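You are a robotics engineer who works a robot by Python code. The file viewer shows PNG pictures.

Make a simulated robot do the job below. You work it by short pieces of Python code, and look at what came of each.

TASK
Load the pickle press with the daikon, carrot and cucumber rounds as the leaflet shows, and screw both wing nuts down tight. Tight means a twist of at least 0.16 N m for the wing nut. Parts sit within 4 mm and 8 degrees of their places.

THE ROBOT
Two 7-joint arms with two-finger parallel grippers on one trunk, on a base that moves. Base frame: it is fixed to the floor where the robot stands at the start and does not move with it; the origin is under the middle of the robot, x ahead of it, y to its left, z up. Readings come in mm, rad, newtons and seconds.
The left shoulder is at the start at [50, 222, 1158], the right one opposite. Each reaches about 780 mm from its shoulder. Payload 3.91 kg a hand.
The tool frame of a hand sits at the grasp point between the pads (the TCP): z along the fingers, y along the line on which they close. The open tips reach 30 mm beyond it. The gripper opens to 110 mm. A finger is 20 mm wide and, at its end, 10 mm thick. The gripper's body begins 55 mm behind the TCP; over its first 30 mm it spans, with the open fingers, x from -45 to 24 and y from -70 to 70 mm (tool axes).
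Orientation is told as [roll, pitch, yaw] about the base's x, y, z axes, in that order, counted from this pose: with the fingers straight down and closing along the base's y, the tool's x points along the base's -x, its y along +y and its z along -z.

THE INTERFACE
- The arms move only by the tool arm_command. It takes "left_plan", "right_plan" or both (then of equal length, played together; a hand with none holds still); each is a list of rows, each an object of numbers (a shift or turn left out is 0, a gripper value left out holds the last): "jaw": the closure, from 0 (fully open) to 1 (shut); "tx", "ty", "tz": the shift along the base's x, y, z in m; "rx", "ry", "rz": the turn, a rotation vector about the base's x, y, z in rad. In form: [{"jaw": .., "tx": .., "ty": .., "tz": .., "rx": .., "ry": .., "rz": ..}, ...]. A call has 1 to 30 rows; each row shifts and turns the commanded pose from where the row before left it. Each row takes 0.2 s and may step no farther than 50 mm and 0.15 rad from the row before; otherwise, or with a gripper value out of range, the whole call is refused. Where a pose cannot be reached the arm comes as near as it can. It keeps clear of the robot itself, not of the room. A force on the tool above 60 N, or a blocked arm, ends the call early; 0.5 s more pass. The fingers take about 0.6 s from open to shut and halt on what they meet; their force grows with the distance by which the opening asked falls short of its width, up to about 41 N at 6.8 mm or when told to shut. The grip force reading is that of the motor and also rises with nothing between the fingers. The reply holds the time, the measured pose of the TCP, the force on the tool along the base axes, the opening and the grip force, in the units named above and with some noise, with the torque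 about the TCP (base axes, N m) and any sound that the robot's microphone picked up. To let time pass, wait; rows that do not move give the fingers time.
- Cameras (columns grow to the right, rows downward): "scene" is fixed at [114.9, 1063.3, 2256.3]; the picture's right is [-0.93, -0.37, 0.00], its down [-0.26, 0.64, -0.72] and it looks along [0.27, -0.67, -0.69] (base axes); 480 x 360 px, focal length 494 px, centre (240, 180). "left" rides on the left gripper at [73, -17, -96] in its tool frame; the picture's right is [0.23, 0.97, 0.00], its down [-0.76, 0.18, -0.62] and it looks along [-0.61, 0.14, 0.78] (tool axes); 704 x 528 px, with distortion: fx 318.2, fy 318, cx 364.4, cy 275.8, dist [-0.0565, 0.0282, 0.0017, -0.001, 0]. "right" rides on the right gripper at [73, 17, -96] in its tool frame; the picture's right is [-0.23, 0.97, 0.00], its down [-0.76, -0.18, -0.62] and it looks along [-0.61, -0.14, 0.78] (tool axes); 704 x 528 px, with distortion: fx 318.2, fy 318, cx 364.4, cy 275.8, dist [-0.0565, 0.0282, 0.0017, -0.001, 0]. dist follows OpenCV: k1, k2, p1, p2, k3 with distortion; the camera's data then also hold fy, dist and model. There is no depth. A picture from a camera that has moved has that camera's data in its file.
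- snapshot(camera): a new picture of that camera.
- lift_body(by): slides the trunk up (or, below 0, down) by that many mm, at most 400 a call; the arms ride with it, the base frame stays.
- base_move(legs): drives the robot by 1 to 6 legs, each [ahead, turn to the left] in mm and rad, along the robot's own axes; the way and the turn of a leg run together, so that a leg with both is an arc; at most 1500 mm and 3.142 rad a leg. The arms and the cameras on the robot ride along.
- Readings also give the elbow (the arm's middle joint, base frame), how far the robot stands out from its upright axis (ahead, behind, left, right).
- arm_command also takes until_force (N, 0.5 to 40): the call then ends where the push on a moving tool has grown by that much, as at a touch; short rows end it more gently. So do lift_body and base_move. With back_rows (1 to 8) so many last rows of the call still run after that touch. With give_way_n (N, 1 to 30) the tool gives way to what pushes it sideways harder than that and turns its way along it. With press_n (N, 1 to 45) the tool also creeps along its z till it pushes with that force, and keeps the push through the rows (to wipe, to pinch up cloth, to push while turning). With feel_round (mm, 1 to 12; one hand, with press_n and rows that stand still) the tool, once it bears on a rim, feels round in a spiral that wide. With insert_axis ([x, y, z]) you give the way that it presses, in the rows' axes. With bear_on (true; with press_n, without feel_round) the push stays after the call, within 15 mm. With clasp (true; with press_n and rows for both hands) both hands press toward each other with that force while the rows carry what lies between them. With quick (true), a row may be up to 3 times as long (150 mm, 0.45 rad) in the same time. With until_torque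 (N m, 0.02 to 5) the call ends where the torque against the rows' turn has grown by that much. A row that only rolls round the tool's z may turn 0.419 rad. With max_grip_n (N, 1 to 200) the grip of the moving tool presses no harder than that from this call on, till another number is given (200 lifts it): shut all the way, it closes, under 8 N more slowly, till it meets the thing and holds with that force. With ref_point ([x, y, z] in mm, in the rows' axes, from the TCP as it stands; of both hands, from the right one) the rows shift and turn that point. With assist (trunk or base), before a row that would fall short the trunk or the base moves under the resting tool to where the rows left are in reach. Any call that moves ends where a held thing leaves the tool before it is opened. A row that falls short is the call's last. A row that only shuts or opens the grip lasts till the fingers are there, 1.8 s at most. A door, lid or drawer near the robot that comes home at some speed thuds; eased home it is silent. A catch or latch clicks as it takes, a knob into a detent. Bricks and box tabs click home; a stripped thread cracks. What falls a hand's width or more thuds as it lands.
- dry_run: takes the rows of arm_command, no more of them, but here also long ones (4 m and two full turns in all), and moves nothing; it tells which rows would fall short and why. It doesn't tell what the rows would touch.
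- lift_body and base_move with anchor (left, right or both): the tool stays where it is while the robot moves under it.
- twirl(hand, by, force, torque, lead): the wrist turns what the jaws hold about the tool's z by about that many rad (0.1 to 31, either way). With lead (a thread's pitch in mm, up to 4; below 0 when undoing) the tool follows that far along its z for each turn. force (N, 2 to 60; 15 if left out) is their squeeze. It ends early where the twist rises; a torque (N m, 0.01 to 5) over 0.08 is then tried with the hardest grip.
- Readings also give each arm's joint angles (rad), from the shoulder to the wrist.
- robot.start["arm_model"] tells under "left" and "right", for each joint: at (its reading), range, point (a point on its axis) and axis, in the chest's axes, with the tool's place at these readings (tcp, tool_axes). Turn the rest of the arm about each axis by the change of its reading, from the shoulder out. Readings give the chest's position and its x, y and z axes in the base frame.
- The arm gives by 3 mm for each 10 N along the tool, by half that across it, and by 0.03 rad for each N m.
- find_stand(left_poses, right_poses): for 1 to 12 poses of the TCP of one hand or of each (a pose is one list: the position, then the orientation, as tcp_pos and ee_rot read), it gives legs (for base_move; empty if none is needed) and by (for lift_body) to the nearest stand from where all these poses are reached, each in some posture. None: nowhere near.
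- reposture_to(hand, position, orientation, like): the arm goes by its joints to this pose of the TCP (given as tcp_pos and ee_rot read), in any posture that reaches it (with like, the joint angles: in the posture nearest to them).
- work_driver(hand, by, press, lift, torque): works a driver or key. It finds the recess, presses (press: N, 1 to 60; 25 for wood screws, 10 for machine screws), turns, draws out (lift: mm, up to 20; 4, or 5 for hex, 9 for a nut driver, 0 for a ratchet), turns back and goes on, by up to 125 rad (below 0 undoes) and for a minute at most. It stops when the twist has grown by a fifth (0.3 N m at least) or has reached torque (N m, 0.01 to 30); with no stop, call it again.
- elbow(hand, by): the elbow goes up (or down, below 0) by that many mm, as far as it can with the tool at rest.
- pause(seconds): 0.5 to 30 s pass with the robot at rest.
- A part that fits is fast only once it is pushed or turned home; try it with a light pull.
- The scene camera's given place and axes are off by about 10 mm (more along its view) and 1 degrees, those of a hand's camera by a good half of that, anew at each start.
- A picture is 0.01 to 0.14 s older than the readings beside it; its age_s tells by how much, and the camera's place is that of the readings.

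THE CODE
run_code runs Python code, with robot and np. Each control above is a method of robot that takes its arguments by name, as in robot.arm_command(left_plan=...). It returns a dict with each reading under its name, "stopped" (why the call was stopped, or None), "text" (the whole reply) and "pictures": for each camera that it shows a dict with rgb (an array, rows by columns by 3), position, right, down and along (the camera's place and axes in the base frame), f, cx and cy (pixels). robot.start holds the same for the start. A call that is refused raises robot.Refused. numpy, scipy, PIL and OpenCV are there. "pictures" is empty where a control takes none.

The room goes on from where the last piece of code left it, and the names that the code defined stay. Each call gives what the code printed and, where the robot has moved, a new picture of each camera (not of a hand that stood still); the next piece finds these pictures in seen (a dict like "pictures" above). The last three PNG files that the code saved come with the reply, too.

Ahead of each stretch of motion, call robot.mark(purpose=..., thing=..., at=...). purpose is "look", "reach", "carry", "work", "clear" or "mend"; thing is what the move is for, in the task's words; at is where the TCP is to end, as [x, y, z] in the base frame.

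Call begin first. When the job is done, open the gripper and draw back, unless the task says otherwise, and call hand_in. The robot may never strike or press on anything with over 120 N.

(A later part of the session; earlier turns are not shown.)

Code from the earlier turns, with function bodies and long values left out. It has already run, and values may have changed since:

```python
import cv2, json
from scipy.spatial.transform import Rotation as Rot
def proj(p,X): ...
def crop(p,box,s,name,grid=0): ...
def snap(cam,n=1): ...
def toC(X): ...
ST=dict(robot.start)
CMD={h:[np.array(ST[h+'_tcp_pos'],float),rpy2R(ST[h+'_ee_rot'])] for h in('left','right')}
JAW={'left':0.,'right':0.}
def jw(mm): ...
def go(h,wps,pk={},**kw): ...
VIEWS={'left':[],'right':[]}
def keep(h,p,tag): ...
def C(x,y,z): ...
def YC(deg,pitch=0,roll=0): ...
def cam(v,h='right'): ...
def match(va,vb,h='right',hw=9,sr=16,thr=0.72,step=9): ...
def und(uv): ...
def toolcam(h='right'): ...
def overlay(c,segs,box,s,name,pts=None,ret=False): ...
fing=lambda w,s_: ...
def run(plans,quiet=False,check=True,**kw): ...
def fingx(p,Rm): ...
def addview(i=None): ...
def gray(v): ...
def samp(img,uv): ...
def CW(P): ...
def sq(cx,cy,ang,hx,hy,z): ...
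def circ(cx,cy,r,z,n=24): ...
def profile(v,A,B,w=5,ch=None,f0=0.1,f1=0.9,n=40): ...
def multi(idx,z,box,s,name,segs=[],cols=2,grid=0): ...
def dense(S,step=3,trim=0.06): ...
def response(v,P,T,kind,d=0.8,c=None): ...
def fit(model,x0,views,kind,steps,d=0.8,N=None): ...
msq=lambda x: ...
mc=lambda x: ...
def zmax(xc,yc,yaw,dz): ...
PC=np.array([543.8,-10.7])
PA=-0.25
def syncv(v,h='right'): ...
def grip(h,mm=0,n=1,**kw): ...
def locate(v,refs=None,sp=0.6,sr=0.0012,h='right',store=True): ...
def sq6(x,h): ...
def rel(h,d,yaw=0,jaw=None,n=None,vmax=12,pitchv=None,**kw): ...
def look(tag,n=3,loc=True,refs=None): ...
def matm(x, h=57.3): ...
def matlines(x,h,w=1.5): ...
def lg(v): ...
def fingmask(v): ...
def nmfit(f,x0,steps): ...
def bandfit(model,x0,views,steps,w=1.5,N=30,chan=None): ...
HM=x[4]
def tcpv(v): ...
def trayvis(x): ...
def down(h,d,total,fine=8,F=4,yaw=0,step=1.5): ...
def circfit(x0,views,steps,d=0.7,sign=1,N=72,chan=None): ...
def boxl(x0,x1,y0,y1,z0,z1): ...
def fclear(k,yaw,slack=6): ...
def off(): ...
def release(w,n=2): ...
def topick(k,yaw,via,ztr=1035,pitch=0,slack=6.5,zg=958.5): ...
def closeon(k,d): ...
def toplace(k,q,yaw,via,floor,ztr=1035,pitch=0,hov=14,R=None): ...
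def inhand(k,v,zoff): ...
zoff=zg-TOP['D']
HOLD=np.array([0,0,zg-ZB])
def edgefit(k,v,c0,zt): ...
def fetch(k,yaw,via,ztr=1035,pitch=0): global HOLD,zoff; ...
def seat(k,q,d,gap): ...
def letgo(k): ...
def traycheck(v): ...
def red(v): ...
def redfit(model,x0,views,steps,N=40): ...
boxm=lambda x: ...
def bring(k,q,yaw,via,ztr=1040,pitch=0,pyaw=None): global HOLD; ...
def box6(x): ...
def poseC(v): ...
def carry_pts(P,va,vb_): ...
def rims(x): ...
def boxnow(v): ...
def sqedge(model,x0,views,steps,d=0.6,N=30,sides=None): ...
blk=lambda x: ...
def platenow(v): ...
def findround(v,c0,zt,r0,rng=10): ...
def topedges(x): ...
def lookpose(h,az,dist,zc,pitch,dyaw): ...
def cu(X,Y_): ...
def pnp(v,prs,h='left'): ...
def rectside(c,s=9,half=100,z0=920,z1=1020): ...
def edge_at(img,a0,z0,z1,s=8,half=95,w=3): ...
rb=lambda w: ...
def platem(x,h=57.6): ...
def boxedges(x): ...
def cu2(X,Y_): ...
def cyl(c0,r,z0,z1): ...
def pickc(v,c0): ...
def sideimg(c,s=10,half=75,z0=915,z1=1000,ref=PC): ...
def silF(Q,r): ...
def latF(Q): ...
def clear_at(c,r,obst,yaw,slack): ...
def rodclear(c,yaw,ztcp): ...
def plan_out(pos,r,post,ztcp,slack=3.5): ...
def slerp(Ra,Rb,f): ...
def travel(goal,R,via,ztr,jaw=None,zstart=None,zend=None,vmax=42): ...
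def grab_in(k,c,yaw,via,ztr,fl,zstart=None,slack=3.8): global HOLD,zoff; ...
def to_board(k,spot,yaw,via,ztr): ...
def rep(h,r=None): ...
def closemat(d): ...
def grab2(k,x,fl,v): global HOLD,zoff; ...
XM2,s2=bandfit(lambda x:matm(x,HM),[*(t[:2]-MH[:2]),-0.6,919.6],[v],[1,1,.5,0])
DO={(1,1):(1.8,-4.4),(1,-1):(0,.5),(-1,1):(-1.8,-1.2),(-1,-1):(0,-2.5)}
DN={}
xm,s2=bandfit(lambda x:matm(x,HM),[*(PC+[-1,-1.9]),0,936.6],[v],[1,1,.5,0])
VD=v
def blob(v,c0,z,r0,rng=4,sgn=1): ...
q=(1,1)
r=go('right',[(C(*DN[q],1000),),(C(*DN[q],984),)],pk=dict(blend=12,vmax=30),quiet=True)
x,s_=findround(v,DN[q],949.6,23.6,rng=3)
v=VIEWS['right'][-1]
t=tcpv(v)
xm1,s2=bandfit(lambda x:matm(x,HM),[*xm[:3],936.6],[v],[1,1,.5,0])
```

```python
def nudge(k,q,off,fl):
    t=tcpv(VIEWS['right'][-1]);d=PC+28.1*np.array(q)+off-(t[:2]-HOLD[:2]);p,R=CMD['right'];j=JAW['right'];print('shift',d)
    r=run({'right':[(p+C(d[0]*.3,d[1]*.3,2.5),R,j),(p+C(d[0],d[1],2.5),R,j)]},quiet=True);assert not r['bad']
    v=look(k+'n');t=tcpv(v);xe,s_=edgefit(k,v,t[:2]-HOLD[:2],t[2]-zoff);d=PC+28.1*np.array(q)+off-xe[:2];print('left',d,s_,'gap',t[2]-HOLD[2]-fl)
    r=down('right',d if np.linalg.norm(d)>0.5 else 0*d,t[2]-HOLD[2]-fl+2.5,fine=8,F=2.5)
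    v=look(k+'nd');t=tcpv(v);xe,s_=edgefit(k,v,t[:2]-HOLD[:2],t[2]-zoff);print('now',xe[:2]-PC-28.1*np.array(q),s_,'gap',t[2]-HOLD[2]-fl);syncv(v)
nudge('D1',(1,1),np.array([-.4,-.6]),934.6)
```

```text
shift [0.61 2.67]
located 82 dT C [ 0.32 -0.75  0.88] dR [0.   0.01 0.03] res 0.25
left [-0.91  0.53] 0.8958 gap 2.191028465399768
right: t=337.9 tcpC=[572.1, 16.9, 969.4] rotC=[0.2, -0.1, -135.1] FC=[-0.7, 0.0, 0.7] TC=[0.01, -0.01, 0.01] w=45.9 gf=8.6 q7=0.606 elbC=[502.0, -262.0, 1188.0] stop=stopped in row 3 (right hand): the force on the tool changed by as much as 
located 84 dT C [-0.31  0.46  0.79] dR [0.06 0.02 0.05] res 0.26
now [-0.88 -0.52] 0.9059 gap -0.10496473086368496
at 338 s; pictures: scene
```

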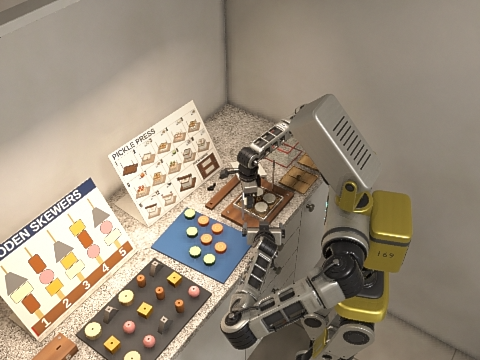

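```python
q=(1,-1);print(rodclear(DN[q],-45,970.4))
robot.mark(purpose="mend",thing="daikon round",at=C(*DN[q],970.4).tolist())
release(2*23.7+5.5)
p=toC(CMD['right'][0])
r=go('right',[(C(*p[:2],1030),),(C(*DN[q],1030),YC(-45)),(C(*DN[q],985),)],pk=dict(blend=10,vmax=35),quiet=True);assert not r['bad']
v=look('D2in');t=tcpv(v);DN3={}
for qq in DN:
    x,s_=findround(v,DN[qq] if qq!=(1,1) else PC+28.1+[-.9,-.5],949.6,23.6,rng=2.5);DN3[qq]=x;print(qq,x[:2]-PC-28.1*np.array(qq),x[2],s_)
xm1,s2=bandfit(lambda x:matm(x,HM),[*xm[:3],936.6],[v],[1,1,.5,0]);print('mat',xm1[:2]-PC,xm1[2],s2)
xt,s2=bandfit(lambda x:[sq(x[0],x[1],x[2],x[3],x[3],943.3)],[*PC,0,65.8],[v],[1,1,.5,0],w=1.2);print('  tray',xt[:2]-PC,xt[2:],s2)
overlay(cam(v),[(S,(0,255,0)) for S in matlines(xm1,HM)]+[(CW(circ(*DN3[qq][:2],23.6,949.6)),(0,0,255)) for qq in DN3],(100,0,620,345),2,'a.png');print(t[:2]-DN3[q][:2],t[2])
```

```text
9.296009778063095
located 168 dT C [0.12 1.53 1.11] dR [0.03 0.02 0.07] res 0.29
(1, 1) [-0.61 -0.38] 23.514657892596112 0.9831
(1, -1) [-2.95 -0.84] 23.787999668500724 0.7603
(-1, 1) [-1.7  -1.17] 23.847780770422553 0.6651
(-1, -1) [-1.98  0.12] 23.614397815179665 0.9843
mat [-0.91 -1.54] -0.5604626490358098 0.1739
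  tray [-0.57 -0.57] [-0.25 65.8 ] 0.3468
[0.48 0.6 ] 984.3120815375948
at 342 s; pictures: scene, right, a.png
```

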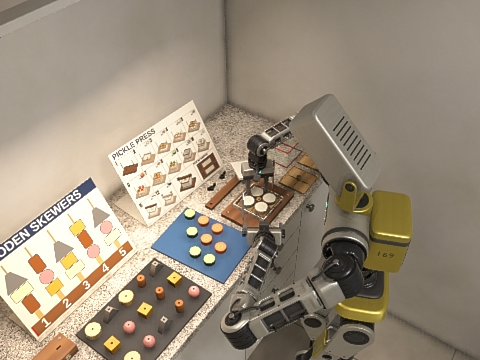

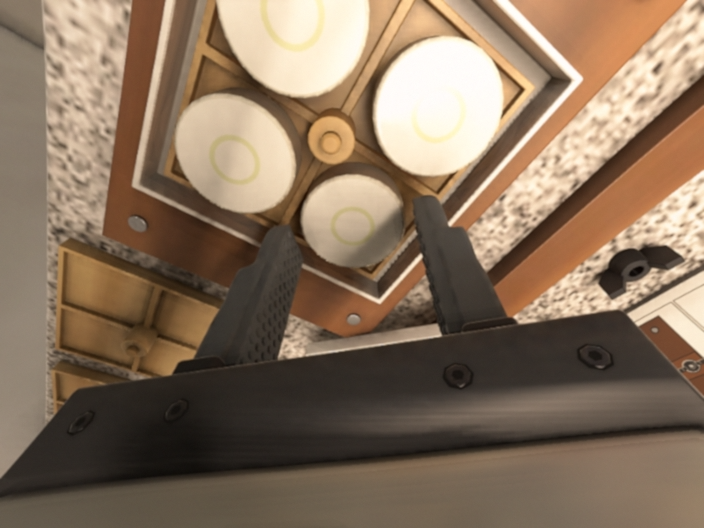

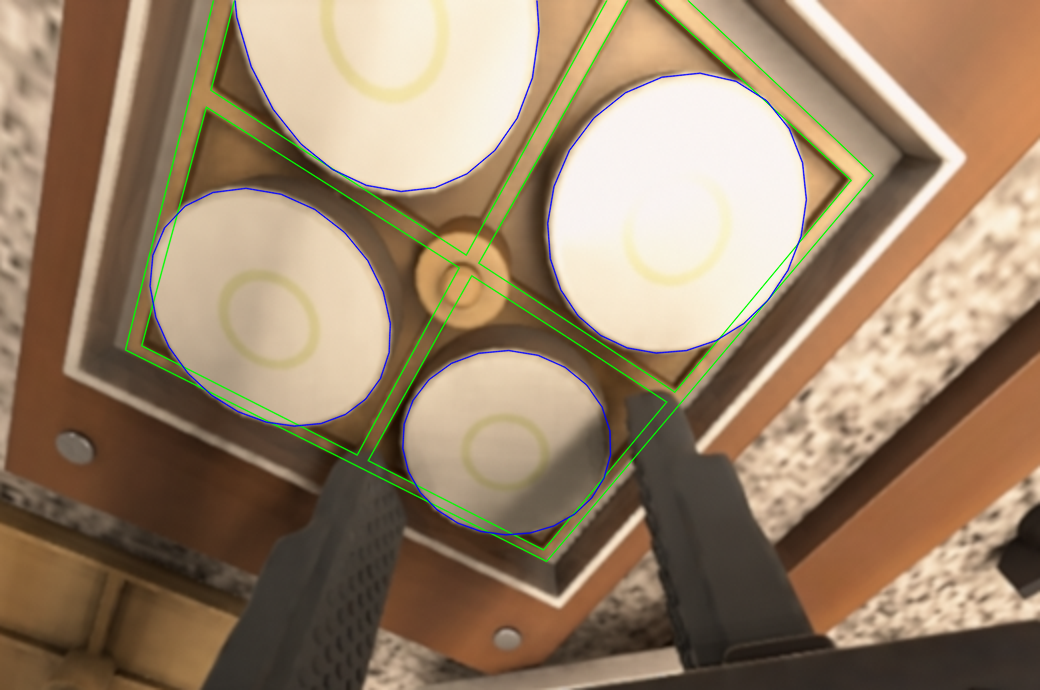

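```python
print(clear_at(DN3[q][:2],23.7,[(DN3[k][:2],23.7) for k in DN3 if k!=q]+[(xm1[:2],9)],-45,2.8))
syncv(v)
grab2('D2',DN3[q],934.6,v)
nudge('D2',(1,-1),np.array([-.3,-.7]),934.6)
```

```text
5.096870915549385
grip 45.8 7.9 [-0.09 -0.94  0.3 ]
located 129 dT C [0.06 0.4  1.06] dR [0.04 0.01 0.07] res 0.22
hold [-0.85  0.78 36.06] 0.6824
shift [ 2.02 -0.35]
located 136 dT C [-0.69  0.72  1.49] dR [0.04 0.02 0.04] res 0.19
left [-0.    0.87] 0.743 gap 2.2352304139413945
right: t=346.4 tcpC=[570.6, -40.0, 969.2] rotC=[-0.2, -0.1, -45.2] FC=[0.2, -0.6, -0.2] TC=[-0.04, 0.04, 0.0] w=45.8 gf=7.8 q7=-1.093 elbC=[463.0, -309.0, 1190.0] stop=stopped in row 4 (right hand): the force on the tool changed by as much as 
located 129 dT C [-0.06  1.18  1.45] dR [ 0.05 -0.    0.07] res 0.17
now [-0.57 -0.86] 0.7324 gap -0.010985488831465773
at 346 s; pictures: scene, right
```

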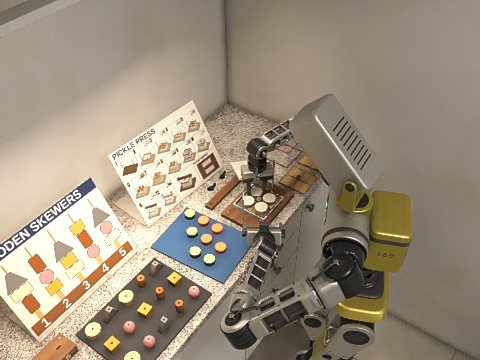

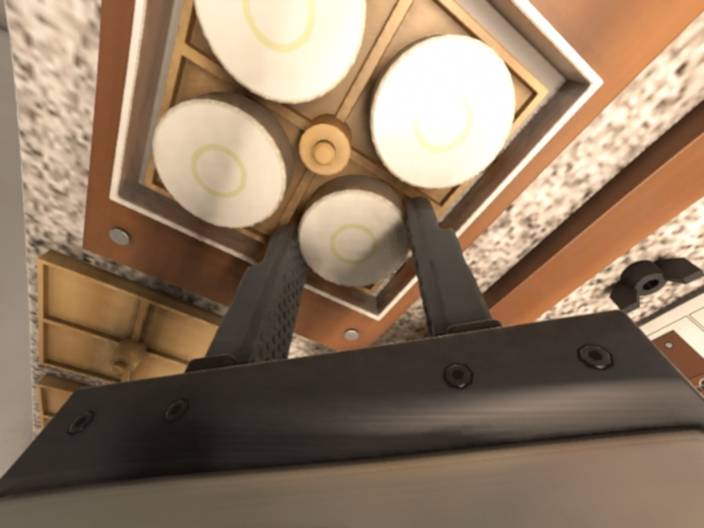

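```python
robot.mark(purpose="clear",thing="daikon round",at=(CMD['right'][0]+[0,0,45]).tolist())
release(2*23.7+5.5)
p=toC(CMD['right'][0])
r=go('right',[(C(*p[:2],1012),)],pk=dict(vmax=30,ease=False),quiet=True)
v=look('Dchk');t=tcpv(v)
for qq in DN:
    x,s_=findround(v,PC+28.1*np.array(qq)+[-1,-.6],949.6,23.6,rng=3);DN3[qq]=x;print(qq,x[:2]-PC-28.1*np.array(qq),x[2],s_)
XM1,s2=bandfit(lambda x:matm(x,HM),[*xm1[:3],936.6],[v],[1,1,.5,0]);print('mat',XM1[:2]-PC,XM1[2],s2)
overlay(cam(v),[(S,(0,255,0)) for S in matlines(XM1,HM)]+[(CW(circ(*DN3[qq][:2],23.6,949.6)),(0,0,255)) for qq in DN3],(100,0,620,345),2,'a.png')
assert max(np.linalg.norm(DN3[qq][:2]-PC-28.1*np.array(qq)) for qq in DN3)<2.6
LD=keep('left',snap('left',4),'Ldaikon')
robot.mark(purpose="reach",thing="mat",at=C(*XM2[:2],952.7).tolist())
travel([*XM2[:2],954],YC(-45),[(520,-160)],1120,jaw=jw(32),zstart=1115,zend=1060)
v=look('m2in2',refs=[0,2,4,5]);t=tcpv(v)
xm,s2=bandfit(lambda x:matm(x,HM),[*XM2[:3],919.6],[v],[1,1,.5,0]);print(xm,s2,t)
assert s2>0.15 and np.linalg.norm(xm[:2]-t[:2])<3.5
r=closemat([xm[0]-t[0],xm[1]-t[1],952.6-t[2]])
v=look('m2g2',refs=[0,2,4,5]);t=tcpv(v);syncv(v)
xm,s2=bandfit(lambda x:matm(x,HM),[*xm[:3],919.6],[v],[1,1,.5,0]);print(xm,s2,t)
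MH=np.r_[t[:2]-xm[:2],t[2]-919.6];print(MH)
```

```text
located 244 dT C [-1.02  0.93  0.87] dR [0.02 0.08 0.  ] res 0.18
(1, 1) [-0.8  -0.35] 23.52070296357718 0.9806
(1, -1) [-1.12 -0.82] 23.82069241941648 0.8372
(-1, 1) [-2.04 -1.18] 23.99673606536612 0.662
(-1, -1) [-2.05  0.14] 23.60821689921038 0.9867
mat [-1.13 -1.42] -0.5309260922799048 0.202
located 15 dT C [0.82 1.44 0.63] dR [ 0.01 -0.03  0.01] res 0.37
[ 490.13 -217.75   -0.3   919.6 ] 0.253 [ 489.64 -217.52  950.93]
right: t=352.5 tcpC=[488.9, -219.4, 952.7] rotC=[0.0, 0.3, -45.2] FC=[-0.6, 0.1, -0.8] TC=[0.02, 0.0, 0.04] w=17.1 gf=24.8 q7=-1.595 elbC=[274.0, -394.0, 1218.0] stop=
located 15 dT C [0.58 1.6  1.25] dR [ 0.02 -0.03  0.01] res 0.27
[ 489.55 -217.94   -0.31  919.6 ] 0.2647 [ 489.49 -217.75  953.95]
[-0.07  0.19 34.35]
at 353 s; pictures: scene, right, a.png
```

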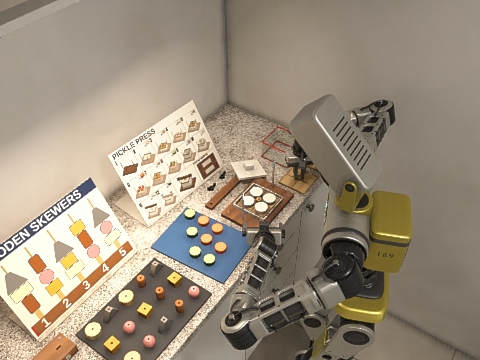

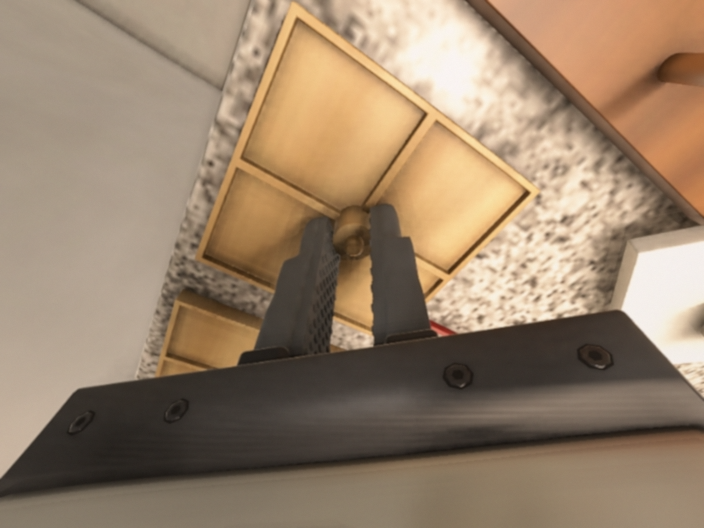

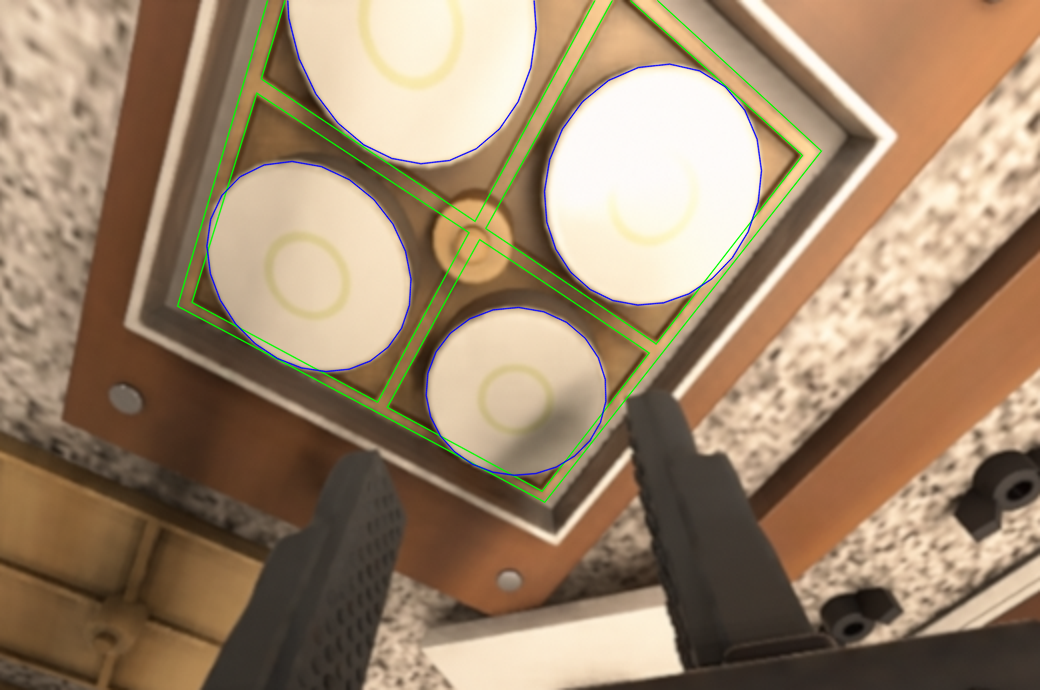

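```python
def mat_over(tgt,rib,start_z=1060):
    t=tcpv(VIEWS['right'][-1]);g=np.r_[tgt+MH[:2],rib+MH[2]]
    robot.mark(purpose="carry",thing="mat",at=C(*g).tolist())
    dy=PA-xm[2];R=Rot.from_rotvec([0,0,np.radians(dy)]).as_matrix()@CMD['right'][1]
    r=go('right',[(C(*t[:2],start_z),),(C(505,-205,1138),),(C(*g[:2],1135),R),(C(*g[:2],g[2]+12),)],pk=dict(blend=20,vmax=40));assert not r['bad']
    v=look('matover');t=tcpv(v)
    xh,s2=bandfit(lambda x:matm(x,HM),[*(t[:2]-MH[:2]),PA,t[2]-MH[2]],[v],[1,1,.5,0]);print('held',xh[:2]-PC,xh[2:],s2,'tcp',t,'off',t[:2]-xh[:2])
    overlay(cam(v),[(S,(0,255,0)) for S in matlines(xh,HM)]+[(CW(sq(*(PC+[-.3,-.6]),PA,65.8,65.8,943.3)),(0,0,255))],(100,0,620,345),2,'a.png')
    return v,xh
T2=PC+[-.6,-.8]
v,xh=mat_over(T2,960.6)
p=snap('left',3);crop(np.rot90(p['rgb'],2).copy(),(220,230,480,390),4,'b.png')
```

```text
right: t=356.0 tcpC=[544.8, -12.3, 1005.3] rotC=[0.2, 0.1, -45.2] FC=[-0.1, -0.4, -0.2] TC=[-0.02, 0.05, 0.0] w=17.1 gf=24.1 q7=-0.953 elbC=[476.0, -293.0, 1194.0] stop=
located 270 dT C [-0.7   0.09  0.78] dR [-0.03  0.1   0.18] res 0.19
held [ 0.38 -1.66] [ -0.31 971.73] 0.3324 tcp [ 544.11  -12.22 1006.08] off [-0.07  0.14]
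at 356 s; pictures: scene, right, a.png, b.png
```

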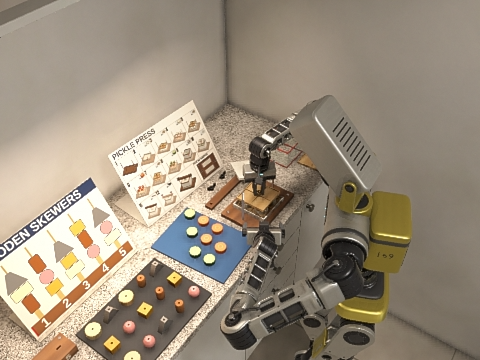

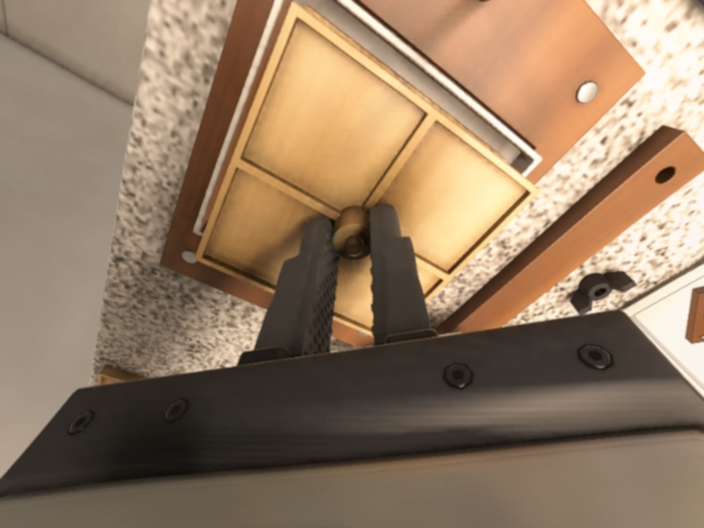

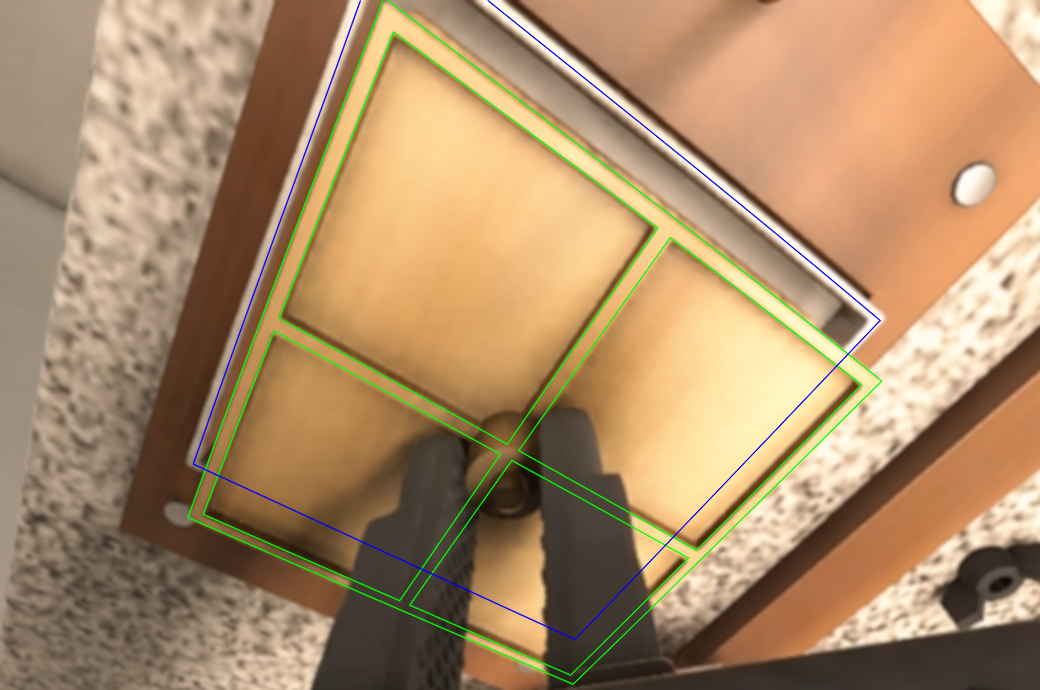

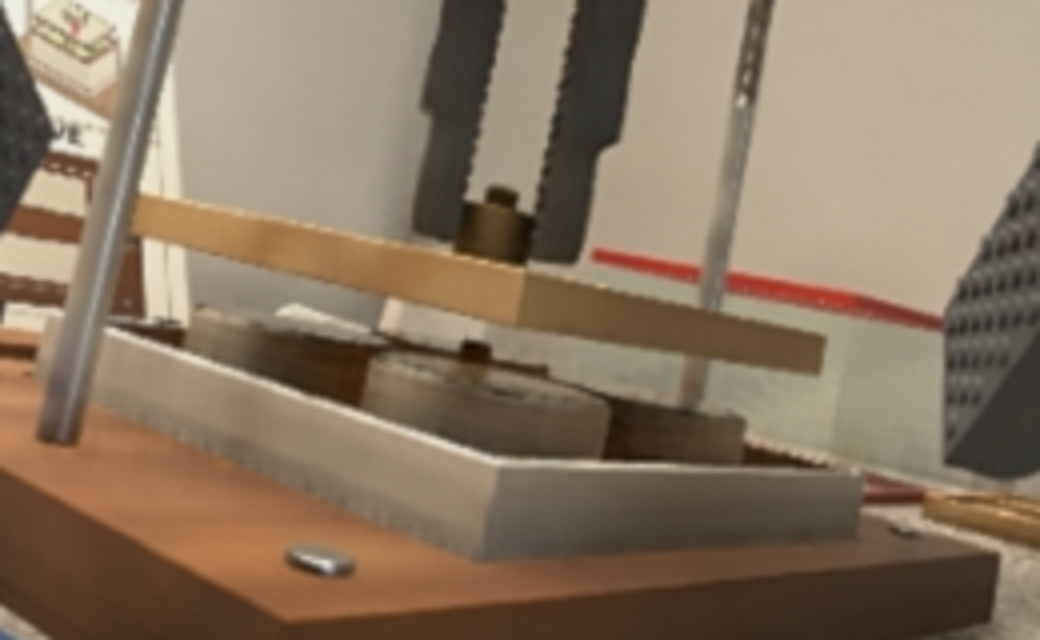

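```python
def mat_down(tgt,rib,xh):
    d=tgt-xh[:2];print('d',d)
    r=down('right',d,xh[3]-rib+2.5,fine=9,F=3)
    v=look('matdown');t=tcpv(v)
    xd,s2=bandfit(lambda x:matm(x,HM),[*(t[:2]-MH[:2]),PA,t[2]-MH[2]],[v],[1,1,.5,0]);print('down',xd[:2]-PC,xd[2:],s2,'above nominal',xd[3]-rib);syncv(v)
    return xd
xd=mat_down(T2,960.6,xh)
p=snap('left',3);crop(np.rot90(p['rgb'],2).copy(),(220,230,480,390),4,'b.png')
```

```text
d [-0.98  0.86]
right: t=357.7 tcpC=[542.6, -10.8, 997.0] rotC=[0.2, 0.1, -45.2] FC=[-0.1, 0.2, -0.6] TC=[-0.03, 0.01, 0.03] w=17.1 gf=24.4 q7=-0.948 elbC=[476.0, -292.0, 1191.0] stop=stopped in row 6 (right hand): the force on the tool changed by as much as 
located 267 dT C [ 0.3  -0.36  0.44] dR [-0.06  0.11  0.18] res 0.16
down [-0.82 -0.72] [ -0.21 963.09] 0.3473 above nominal 2.4879136441884384
at 358 s; pictures: scene, right, b.png
```

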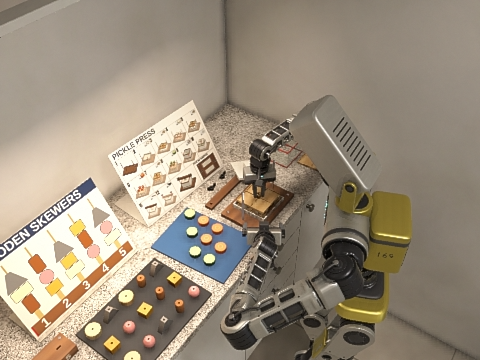

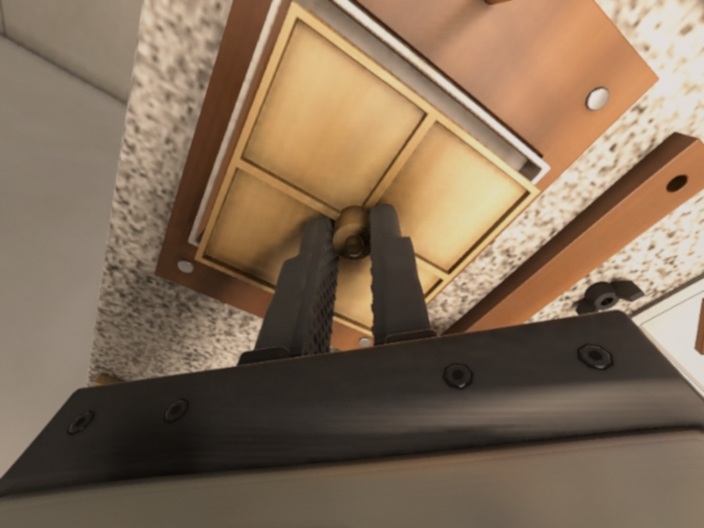

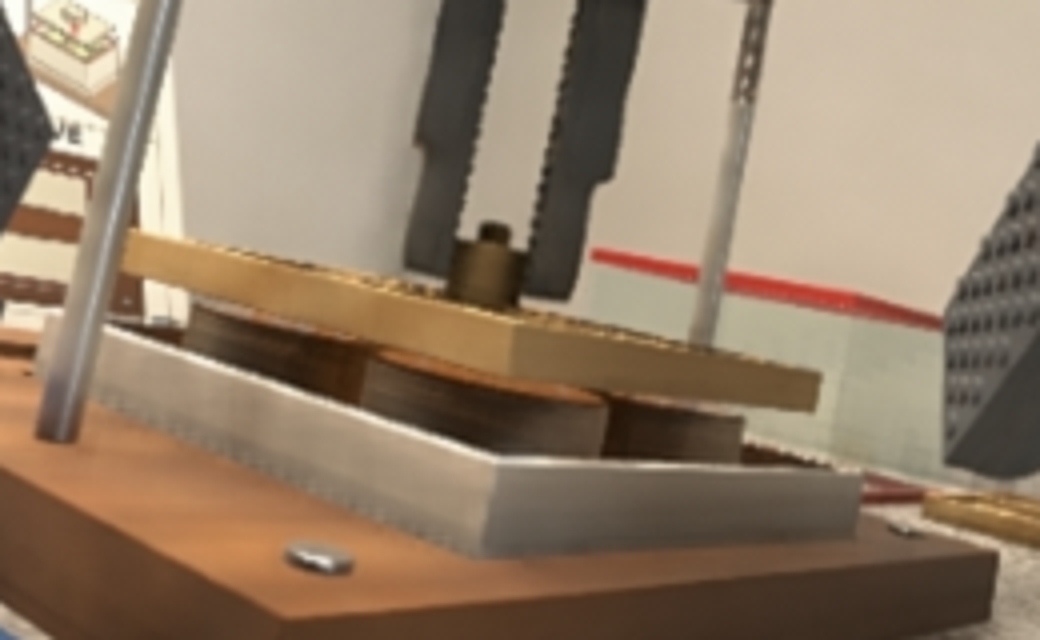

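```python
print(ST['stopped']);print(ST['text'][:1500])
for i in (30,31,32,50,51):
    w=VIEWS['right'][i];print(w['tag'],tcpv(w))
```

```text
stopped in row 6 (right hand): the force on the tool changed by as much as was asked; the commanded pose now lies on the row's line, as far along as the tool got
time_s: 357.7
left_tcp_pos: [454.8, 19.2, 982.4]
left_ee_rot: [0.0, -1.049, -1.204]
left_force: [0.3, 0.4, 0.5]
left_ft_torque: [0.0, -0.02, 0.0]
left_grip_width: 110.0
left_finger_force: 0.1
left_joint angles: [1.141, 0.545, -1.667, 2.203, -2.569, 0.571, -2.538]
left_elbow: [364.0, 460.4, 1096.2]
right_tcp_pos: [525.8, -134.4, 997.0]
right_ee_rot: [0.003, 0.002, -1.02]
right_force: [-0.1, 0.2, -0.6]
right_ft_torque: [-0.03, 0.02, 0.03]
right_grip_width: 17.1
right_finger_force: 24.4
right_joint angles: [1.436, 1.166, -1.497, 2.182, -1.642, 1.557, -0.948]
right_elbow: [396.5, -392.6, 1191.1]
right joints allow a turn about the tool's z of: [3.84, -1.92]
trunk travel left (down, up): [-451.0, 32.0]
robot x, y, heading: [134.9, 59.2, 0.164]
stands out: [415.0, 293.0, 418.0, 550.0]
chest position: [135.7, 57.9, 1208.9]
chest axes: [[0.9867, 0.1624, 0.0], [-0.1624, 0.9867, 0.0], [0.0, 0.0, 1.0]]
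stops so far: 2
stopped in row 6 (right hand): the force on the tool changed by as much as was asked; the commanded pose now lies on the row's line, as far along as the tool got
mat2over [ 544.89  -11.57 1004.05]
mat2down [541.77  -9.2  993.71]
mat2down2 [541.71 -10.18 993.31]
mat3over [ 535.13  -13.78 1031.53]
mat3down [ 536.63  -13.1  1016.87]
at 358 s; pictures: none, as the robot has not moved
```

```python
r=down('right',(-0.2,-0.6),5,fine=5,F=4,step=1.0)
v=look('matdown2');t=tcpv(v)
xd,s2=bandfit(lambda x:matm(x,HM),[*(t[:2]-MH[:2]),PA,t[2]-MH[2]],[v],[1,1,.5,0]);print('down',xd[:2]-PC,xd[2:],s2,'above nominal',xd[3]-960.6);syncv(v)
p=snap('left',3);crop(np.rot90(p['rgb'],2).copy(),(220,230,480,390),4,'b.png')
```

```text
right: t=358.9 tcpC=[542.9, -12.1, 994.5] rotC=[0.1, 0.1, -45.2] FC=[0.0, -0.2, 2.4] TC=[-0.0, 0.06, -0.04] w=17.1 gf=24.0 q7=-0.949 elbC=[477.0, -290.0, 1192.0] stop=
located 257 dT C [-0.22  0.67 -0.09] dR [-0.03  0.11  0.17] res 0.16
down [-1.   -1.06] [ -0.23 960.06] 0.36 above nominal -0.5423887897026134
at 359 s; pictures: scene, right, b.png
```

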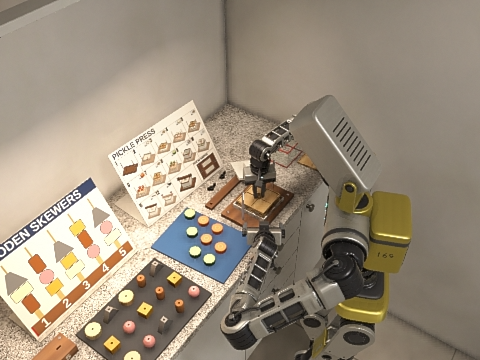

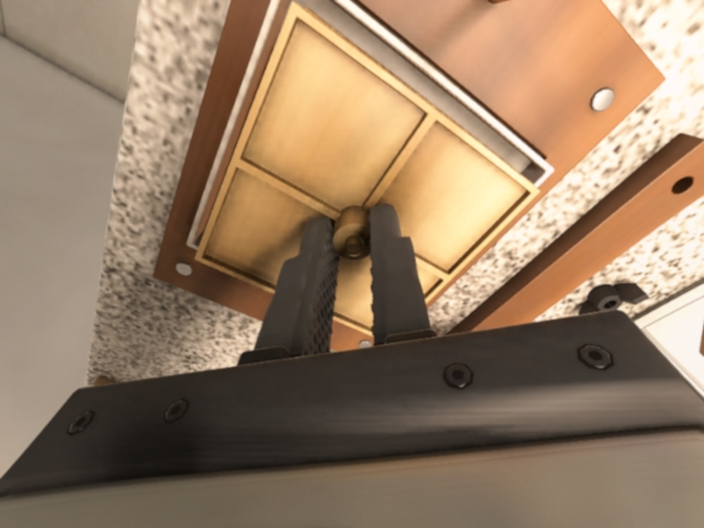

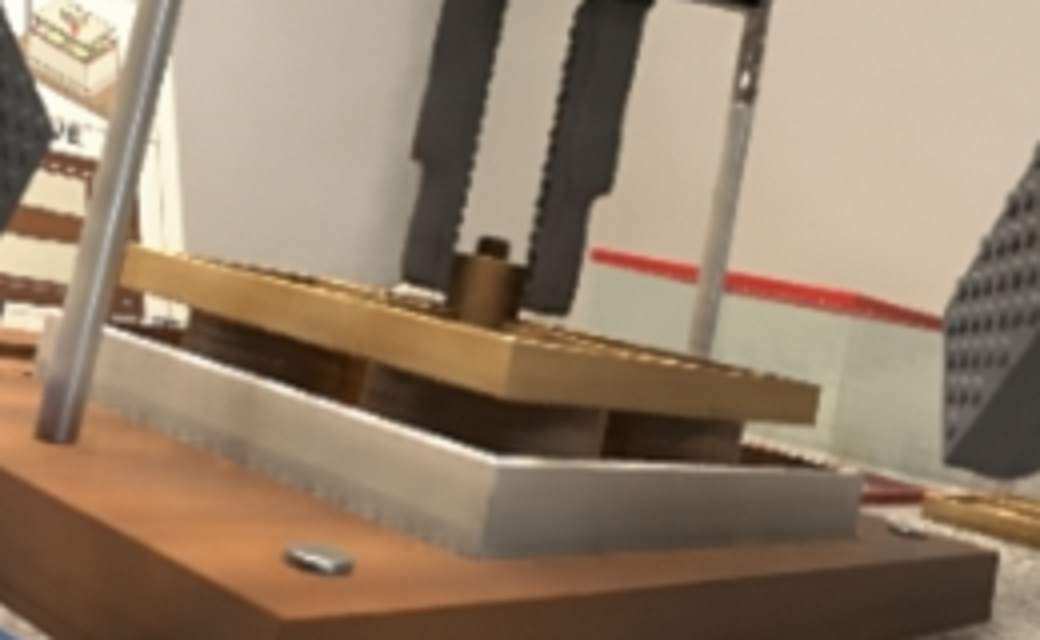

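```python
robot.mark(purpose="clear",thing="mat",at=(CMD['right'][0]+[0,0,50]).tolist())
release(30)
STK=xd[:2].copy();RIB=960.6;FL=958.6;MA=xd[2];BIAS=np.array([.6,.6])
fetch('C2',-45,[(622,80)],ztr=1045)
d,gap,ok=bring('C2',(-1,1),-45,[(622,80)],ztr=1045);print(ok)
if ok: seat('C2',(-1,1),d,gap)
```

```text
right: t=362.2 tcpC=[595.6, 239.6, 954.2] rotC=[-0.2, -0.1, -45.1] FC=[0.2, 0.3, -0.5] TC=[0.0, -0.01, 0.03] w=51.6 gf=0.0 q7=-0.906 elbC=[539.0, -42.0, 1160.0] stop=
located 9 dT C [-0.16 -0.15 -0.19] dR [-0.    0.01 -0.  ] res 2.74
round [594.13 240.26  18.83] 0.8257 was [595.02 239.63] tcp [595.45 239.49 954.01]
right: t=363.7 tcpC=[592.7, 239.4, 958.5] rotC=[0.0, -0.1, -44.8] FC=[-0.6, 0.4, 0.6] TC=[0.0, -0.02, -0.01] w=37.9 gf=10.9 q7=-0.902 elbC=[541.0, -43.0, 1164.0] stop=
located 6 dT C [-0.46  0.19 -0.73] dR [0.   0.04 0.02] res 1.87
hold [-0.82  0.52 35.77] 0.5917
right: t=366.4 tcpC=[513.5, 19.0, 1005.5] rotC=[0.0, -0.2, -44.8] FC=[0.0, 0.8, -0.2] TC=[-0.01, 0.02, -0.03] w=37.9 gf=10.9 q7=-0.784 elbC=[492.0, -267.0, 1194.0] stop=
located 305 dT C [-0.11 -0.36  1.14] dR [-0.03  0.05  0.07] res 0.21
round [514.57  18.4   18.77] 0.4358 mat [542.38 -11.48  -0.19 960.6 ] 0.1887 d [ 0.4  -1.09] gap 12.269435297334553
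True
right: t=368.1 tcpC=[515.5, 16.8, 995.4] rotC=[0.0, -0.1, -44.8] FC=[0.1, 0.4, 1.0] TC=[0.01, -0.02, -0.01] w=37.9 gf=11.6 q7=-0.794 elbC=[493.0, -272.0, 1187.0] stop=stopped in row 6 (right hand): the force on the tool changed by as much as 
located 270 dT C [-0.44  0.39  0.6 ] dR [-0.02  0.01  0.08] res 0.2
placed [-26.64  28.8 ] bottom-floor 1.6
at 368 s; pictures: scene, right, a.png
```

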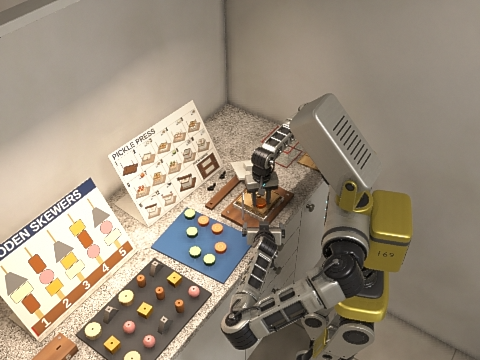

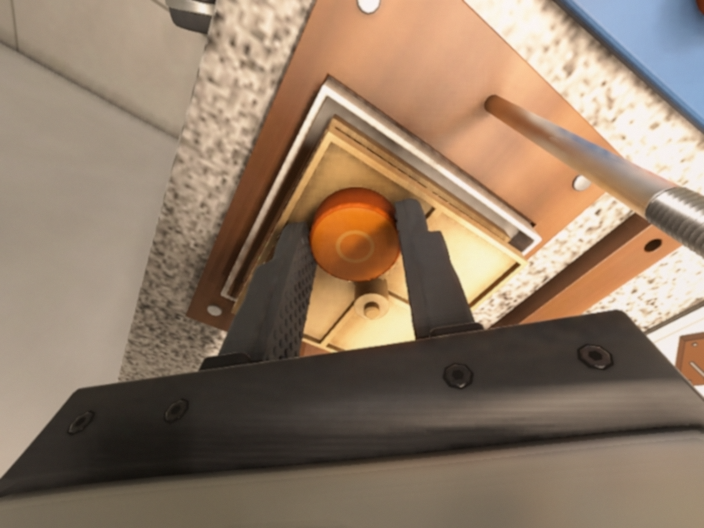

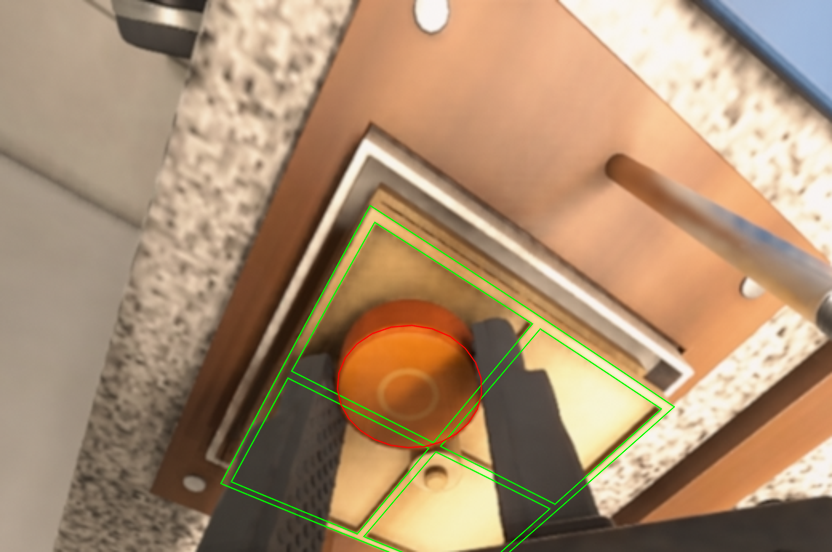

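```python
v=VIEWS['right'][-1];x,s_=findround(v,PC+28.1*np.array([-1,1]),974.6,19.2,rng=3);print(x[:2]-PC-28.1*np.array([-1,1]),x[2],s_)
_loc0=locate
def look(tag,n=3,loc=True,refs=None):
    v=keep('right',snap('right',n),tag)
    if loc:
        import io,contextlib
        b=io.StringIO()
        with contextlib.redirect_stdout(b): _loc0(v,refs)
        s=b.getvalue().strip();w=s.split()
        if w[0]!='located' or int(w[1])<14 or float(w[-1])>0.8: v['dT']=np.array([0,0,.7]);v['dR']=np.zeros(3);s+='  -> prior used'
        print(s)
    return v
assert np.linalg.norm(x[:2]-PC-28.1*np.array([-1,1]))<2.2
letgo('C2')
fetch('C1',-45,[(622,80)],ztr=1045)
d,gap,ok=bring('C1',(1,-1),-45,[(622,80)],ztr=1045);print(ok)
if ok: seat('C1',(1,-1),d,gap)
```

```text
[ 1.07 -1.46] 19.091078626198446 0.4679
right: t=371.3 tcpC=[530.5, 239.4, 958.1] rotC=[-0.1, 0.1, -45.2] FC=[-0.4, -0.1, 0.3] TC=[0.02, 0.03, 0.02] w=53.1 gf=0.1 q7=-0.681 elbC=[541.0, -48.0, 1165.0] stop=
located 129 dT C [ 0.43 -0.13  0.36] dR [0.02 0.01 0.06] res 0.15
round [531.72 240.18  19.  ] 0.7303 was [531.95 240.47] tcp [530.89 239.22 958.46]
right: t=372.6 tcpC=[532.4, 240.6, 956.9] rotC=[-0.1, -0.1, -45.3] FC=[0.5, -0.2, -0.1] TC=[0.04, 0.01, 0.04] w=38.0 gf=10.0 q7=-0.686 elbC=[541.0, -49.0, 1165.0] stop=
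located 131 dT C [-0.24 -0.81 -0.21] dR [ 0.08 -0.    0.09] res 0.17
hold [ 0.54 -0.48 34.69] 0.5372
right: t=375.2 tcpC=[572.3, -40.6, 1006.8] rotC=[0.2, 0.1, -45.2] FC=[0.3, 0.2, 0.2] TC=[-0.01, -0.01, -0.02] w=38.0 gf=9.6 q7=-1.101 elbC=[462.0, -310.0, 1198.0] stop=
located 285 dT C [-1.25 -0.41 -0.2 ] dR [-0.03  0.1   0.  ] res 0.2
round [570.26 -40.36  18.65] 0.459 mat [543.39 -11.68  -0.28 960.6 ] 0.2506 d [1.69 1.03] gap 13.313161560048911
True
right: t=377.3 tcpC=[573.4, -40.3, 992.9] rotC=[0.1, 0.1, -45.4] FC=[-0.2, 0.3, 0.2] TC=[-0.02, -0.01, 0.07] w=38.0 gf=9.8 q7=-1.101 elbC=[463.0, -308.0, 1195.0] stop=stopped in row 7 (right hand): the force on the tool changed by as much as 
located 243 dT C [-0.39  1.11  0.12] dR [0.03 0.02 0.15] res 0.27
placed [ 29.63 -26.88] bottom-floor -0.3
at 377 s; pictures: scene, right, a.png
```

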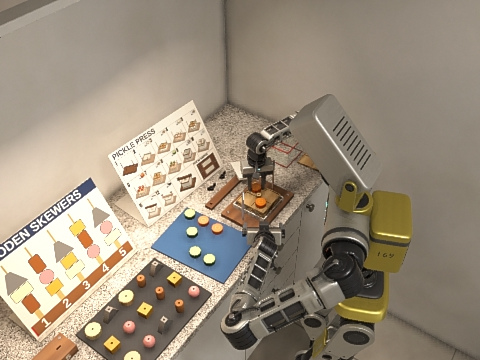

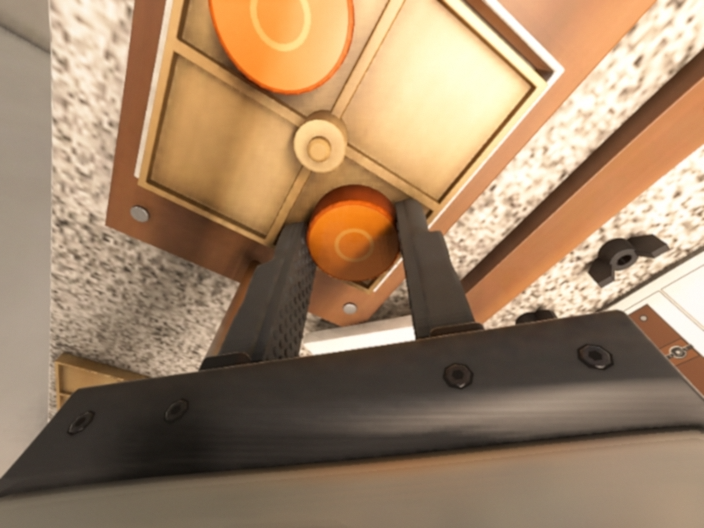

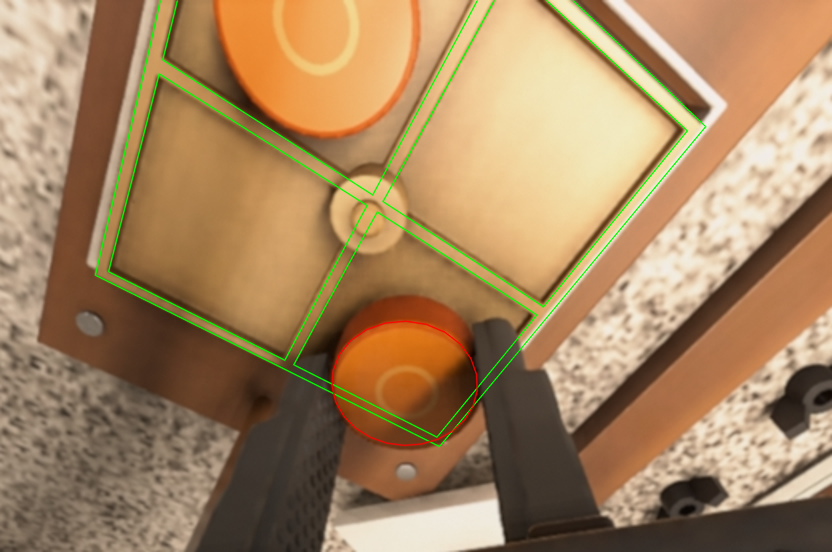

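```python
letgo('C1')
fetch('C4',-135,[(620,75)],ztr=1045)
d,gap,ok=bring('C4',(1,1),-135,[(618,80)],ztr=1045);print(ok)
if ok: seat('C4',(1,1),d,gap)
```

```text
right: t=381.4 tcpC=[593.5, 176.8, 957.6] rotC=[0.2, -0.3, -134.9] FC=[0.9, 0.3, 0.6] TC=[-0.01, -0.05, 0.02] w=51.8 gf=0.1 q7=0.677 elbC=[543.0, -107.0, 1166.0] stop=
located 104 dT C [0.29 0.23 0.33] dR [0.04 0.02 0.07] res 0.26
round [593.8  178.32  19.26] 0.863 was [593.48 178.34] tcp [593.8  177.03 957.93]
right: t=382.9 tcpC=[594.4, 178.0, 956.5] rotC=[0.2, -0.3, -135.0] FC=[0.8, 0.2, -0.1] TC=[-0.02, -0.01, 0.0] w=37.8 gf=11.2 q7=0.677 elbC=[543.0, -104.0, 1168.0] stop=
located 111 dT C [-0.34  0.08  1.46] dR [0.04 0.06 0.13] res 0.31
hold [ 0.25 -0.1  35.96] 0.6504
right: t=384.9 tcpC=[571.8, 16.4, 1009.1] rotC=[0.2, 0.2, -135.0] FC=[-0.2, -0.7, -1.1] TC=[-0.02, 0.01, -0.03] w=37.8 gf=10.8 q7=0.6 elbC=[500.0, -264.0, 1192.0] stop=
located 139 dT C [ 0.09 -0.54  0.02] dR [0.05 0.05 0.07] res 0.27
round [572.07  15.85  18.87] 0.5778 mat [542.93 -11.72  -0.26 960.6 ] 0.1767 d [-0.32  1.  ] gap 14.558367520760385
True
right: t=387.0 tcpC=[572.7, 17.8, 995.0] rotC=[0.2, 0.1, -135.0] FC=[-0.2, 0.4, 1.2] TC=[0.0, -0.02, -0.01] w=37.8 gf=10.6 q7=0.602 elbC=[497.0, -264.0, 1186.0] stop=stopped in row 8 (right hand): the force on the tool changed by as much as 
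located 113 dT C [-1.3  -1.08 -0.11] dR [0.07 0.03 0.09] res 0.24
placed [28.79 28.69] bottom-floor 0.3
at 387 s; pictures: scene, right, a.png
```

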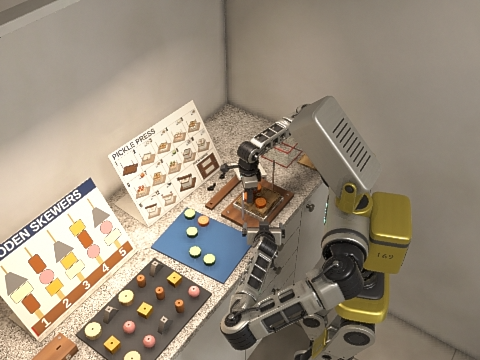

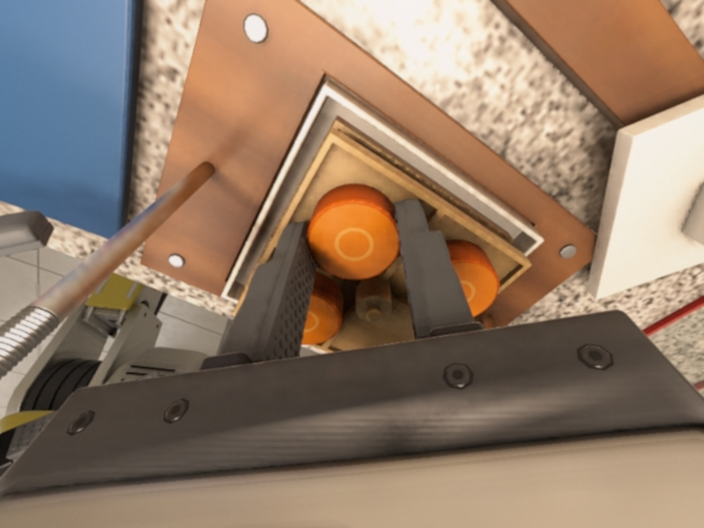

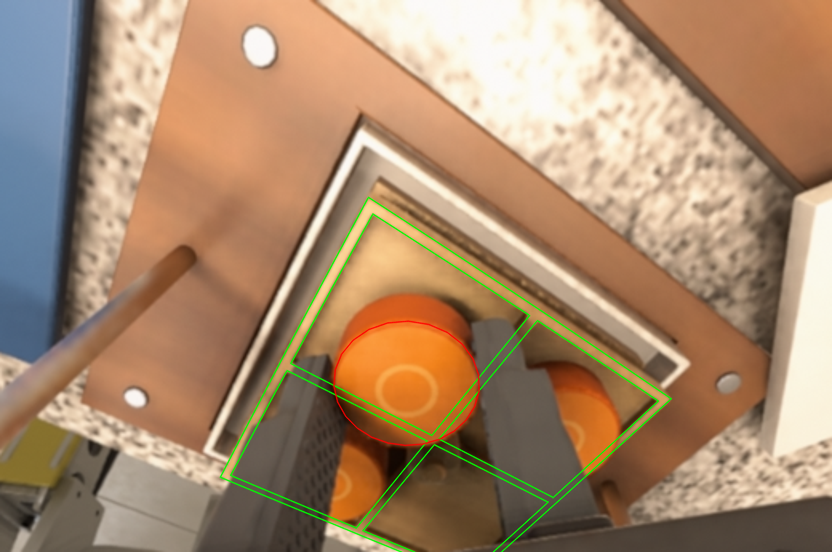

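```python
letgo('C4')
fetch('C3',-135,[(622,75)],ztr=1045)
d,gap,ok=bring('C3',(-1,-1),-135,[(622,65)],ztr=1045);print(ok)
if ok: seat('C3',(-1,-1),d,gap)
def layer(v,top,r0,rib,name='a.png'):
    out={}
    for qq in ((1,1),(1,-1),(-1,1),(-1,-1)):
        x,s_=findround(v,PC+28.1*np.array(qq)+[-.4,-.4],top,r0,rng=4);out[qq]=x;print(qq,(x[:2]-PC-28.1*np.array(qq)).round(2),x[2].round(2),s_)
    xm_,s2=bandfit(lambda x:matm(x,HM),[*STK,MA,rib],[v],[1,1,.5,0]);print('mat',xm_[:2]-PC,xm_[2],s2)
    overlay(cam(v),[(S,(0,255,0)) for S in matlines(xm_,HM)]+[(CW(circ(*out[qq][:3],top)),(0,0,255)) for qq in out],(100,0,620,345),2,name)
    return out,xm_
o_,xm_=layer(VIEWS['right'][-1],974.6,19.2,960.6)
```

```text
right: t=390.3 tcpC=[654.2, 178.2, 956.8] rotC=[-0.1, -0.1, -134.8] FC=[0.2, 1.7, -0.3] TC=[-0.03, -0.02, -0.01] w=56.0 gf=0.2 q7=0.459 elbC=[544.0, -86.0, 1170.0] stop=
located 50 dT C [ 0.32 -0.19  1.01] dR [-0.07 -0.03 -0.04] res 0.29
round [656.31 176.85  19.25] 0.8614 was [655.82 176.98] tcp [654.51 178.01 957.81]
right: t=391.6 tcpC=[657.8, 176.7, 956.9] rotC=[-0.1, -0.1, -134.8] FC=[0.3, 0.3, 0.1] TC=[-0.01, -0.0, -0.02] w=37.8 gf=10.1 q7=0.449 elbC=[544.0, -86.0, 1170.0] stop=
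located 66 dT C [-0.72 -0.25  0.73] dR [-0.04 -0.02 -0.05] res 0.26
hold [ 0.85 -0.1  35.63] 0.5845
right: t=394.0 tcpC=[520.3, -39.2, 1006.9] rotC=[-0.1, 0.1, -134.8] FC=[-0.0, -0.4, -0.2] TC=[-0.03, -0.01, -0.03] w=37.8 gf=9.4 q7=0.614 elbC=[453.0, -320.0, 1198.0] stop=
located 145 dT C [-0.84  0.09  1.55] dR [-0.03  0.05 -0.09] res 0.26
round [519.89 -39.21  18.69] 0.5827 mat [543.43 -12.24  -0.1  960.6 ] 0.3051 d [-4.01 -0.49] gap 14.21591901672025
True
right: t=396.0 tcpC=[513.7, -39.2, 994.4] rotC=[-0.1, -0.1, -134.8] FC=[0.3, -0.9, 0.9] TC=[0.04, 0.04, -0.04] w=37.8 gf=10.5 q7=0.628 elbC=[450.0, -323.0, 1195.0] stop=stopped in row 7 (right hand): the force on the tool changed by as much as 
located 114 dT C [-0.01  0.13  0.07] dR [ 0.02  0.01 -0.02] res 0.27
placed [-29.02 -27.65] bottom-floor 0.2
(1, 1) [-1.17 -1.6 ] 18.63 0.6438
(1, -1) [ 1.37 -0.73] 18.6 0.9597
(-1, 1) [ 2.23 -2.98] 18.86 0.8854
(-1, -1) [-2.24 -0.78] 19.08 0.6318
mat [-0.65 -1.33] -0.058986630628400816 0.3036
at 396 s; pictures: scene, right, a.png
```

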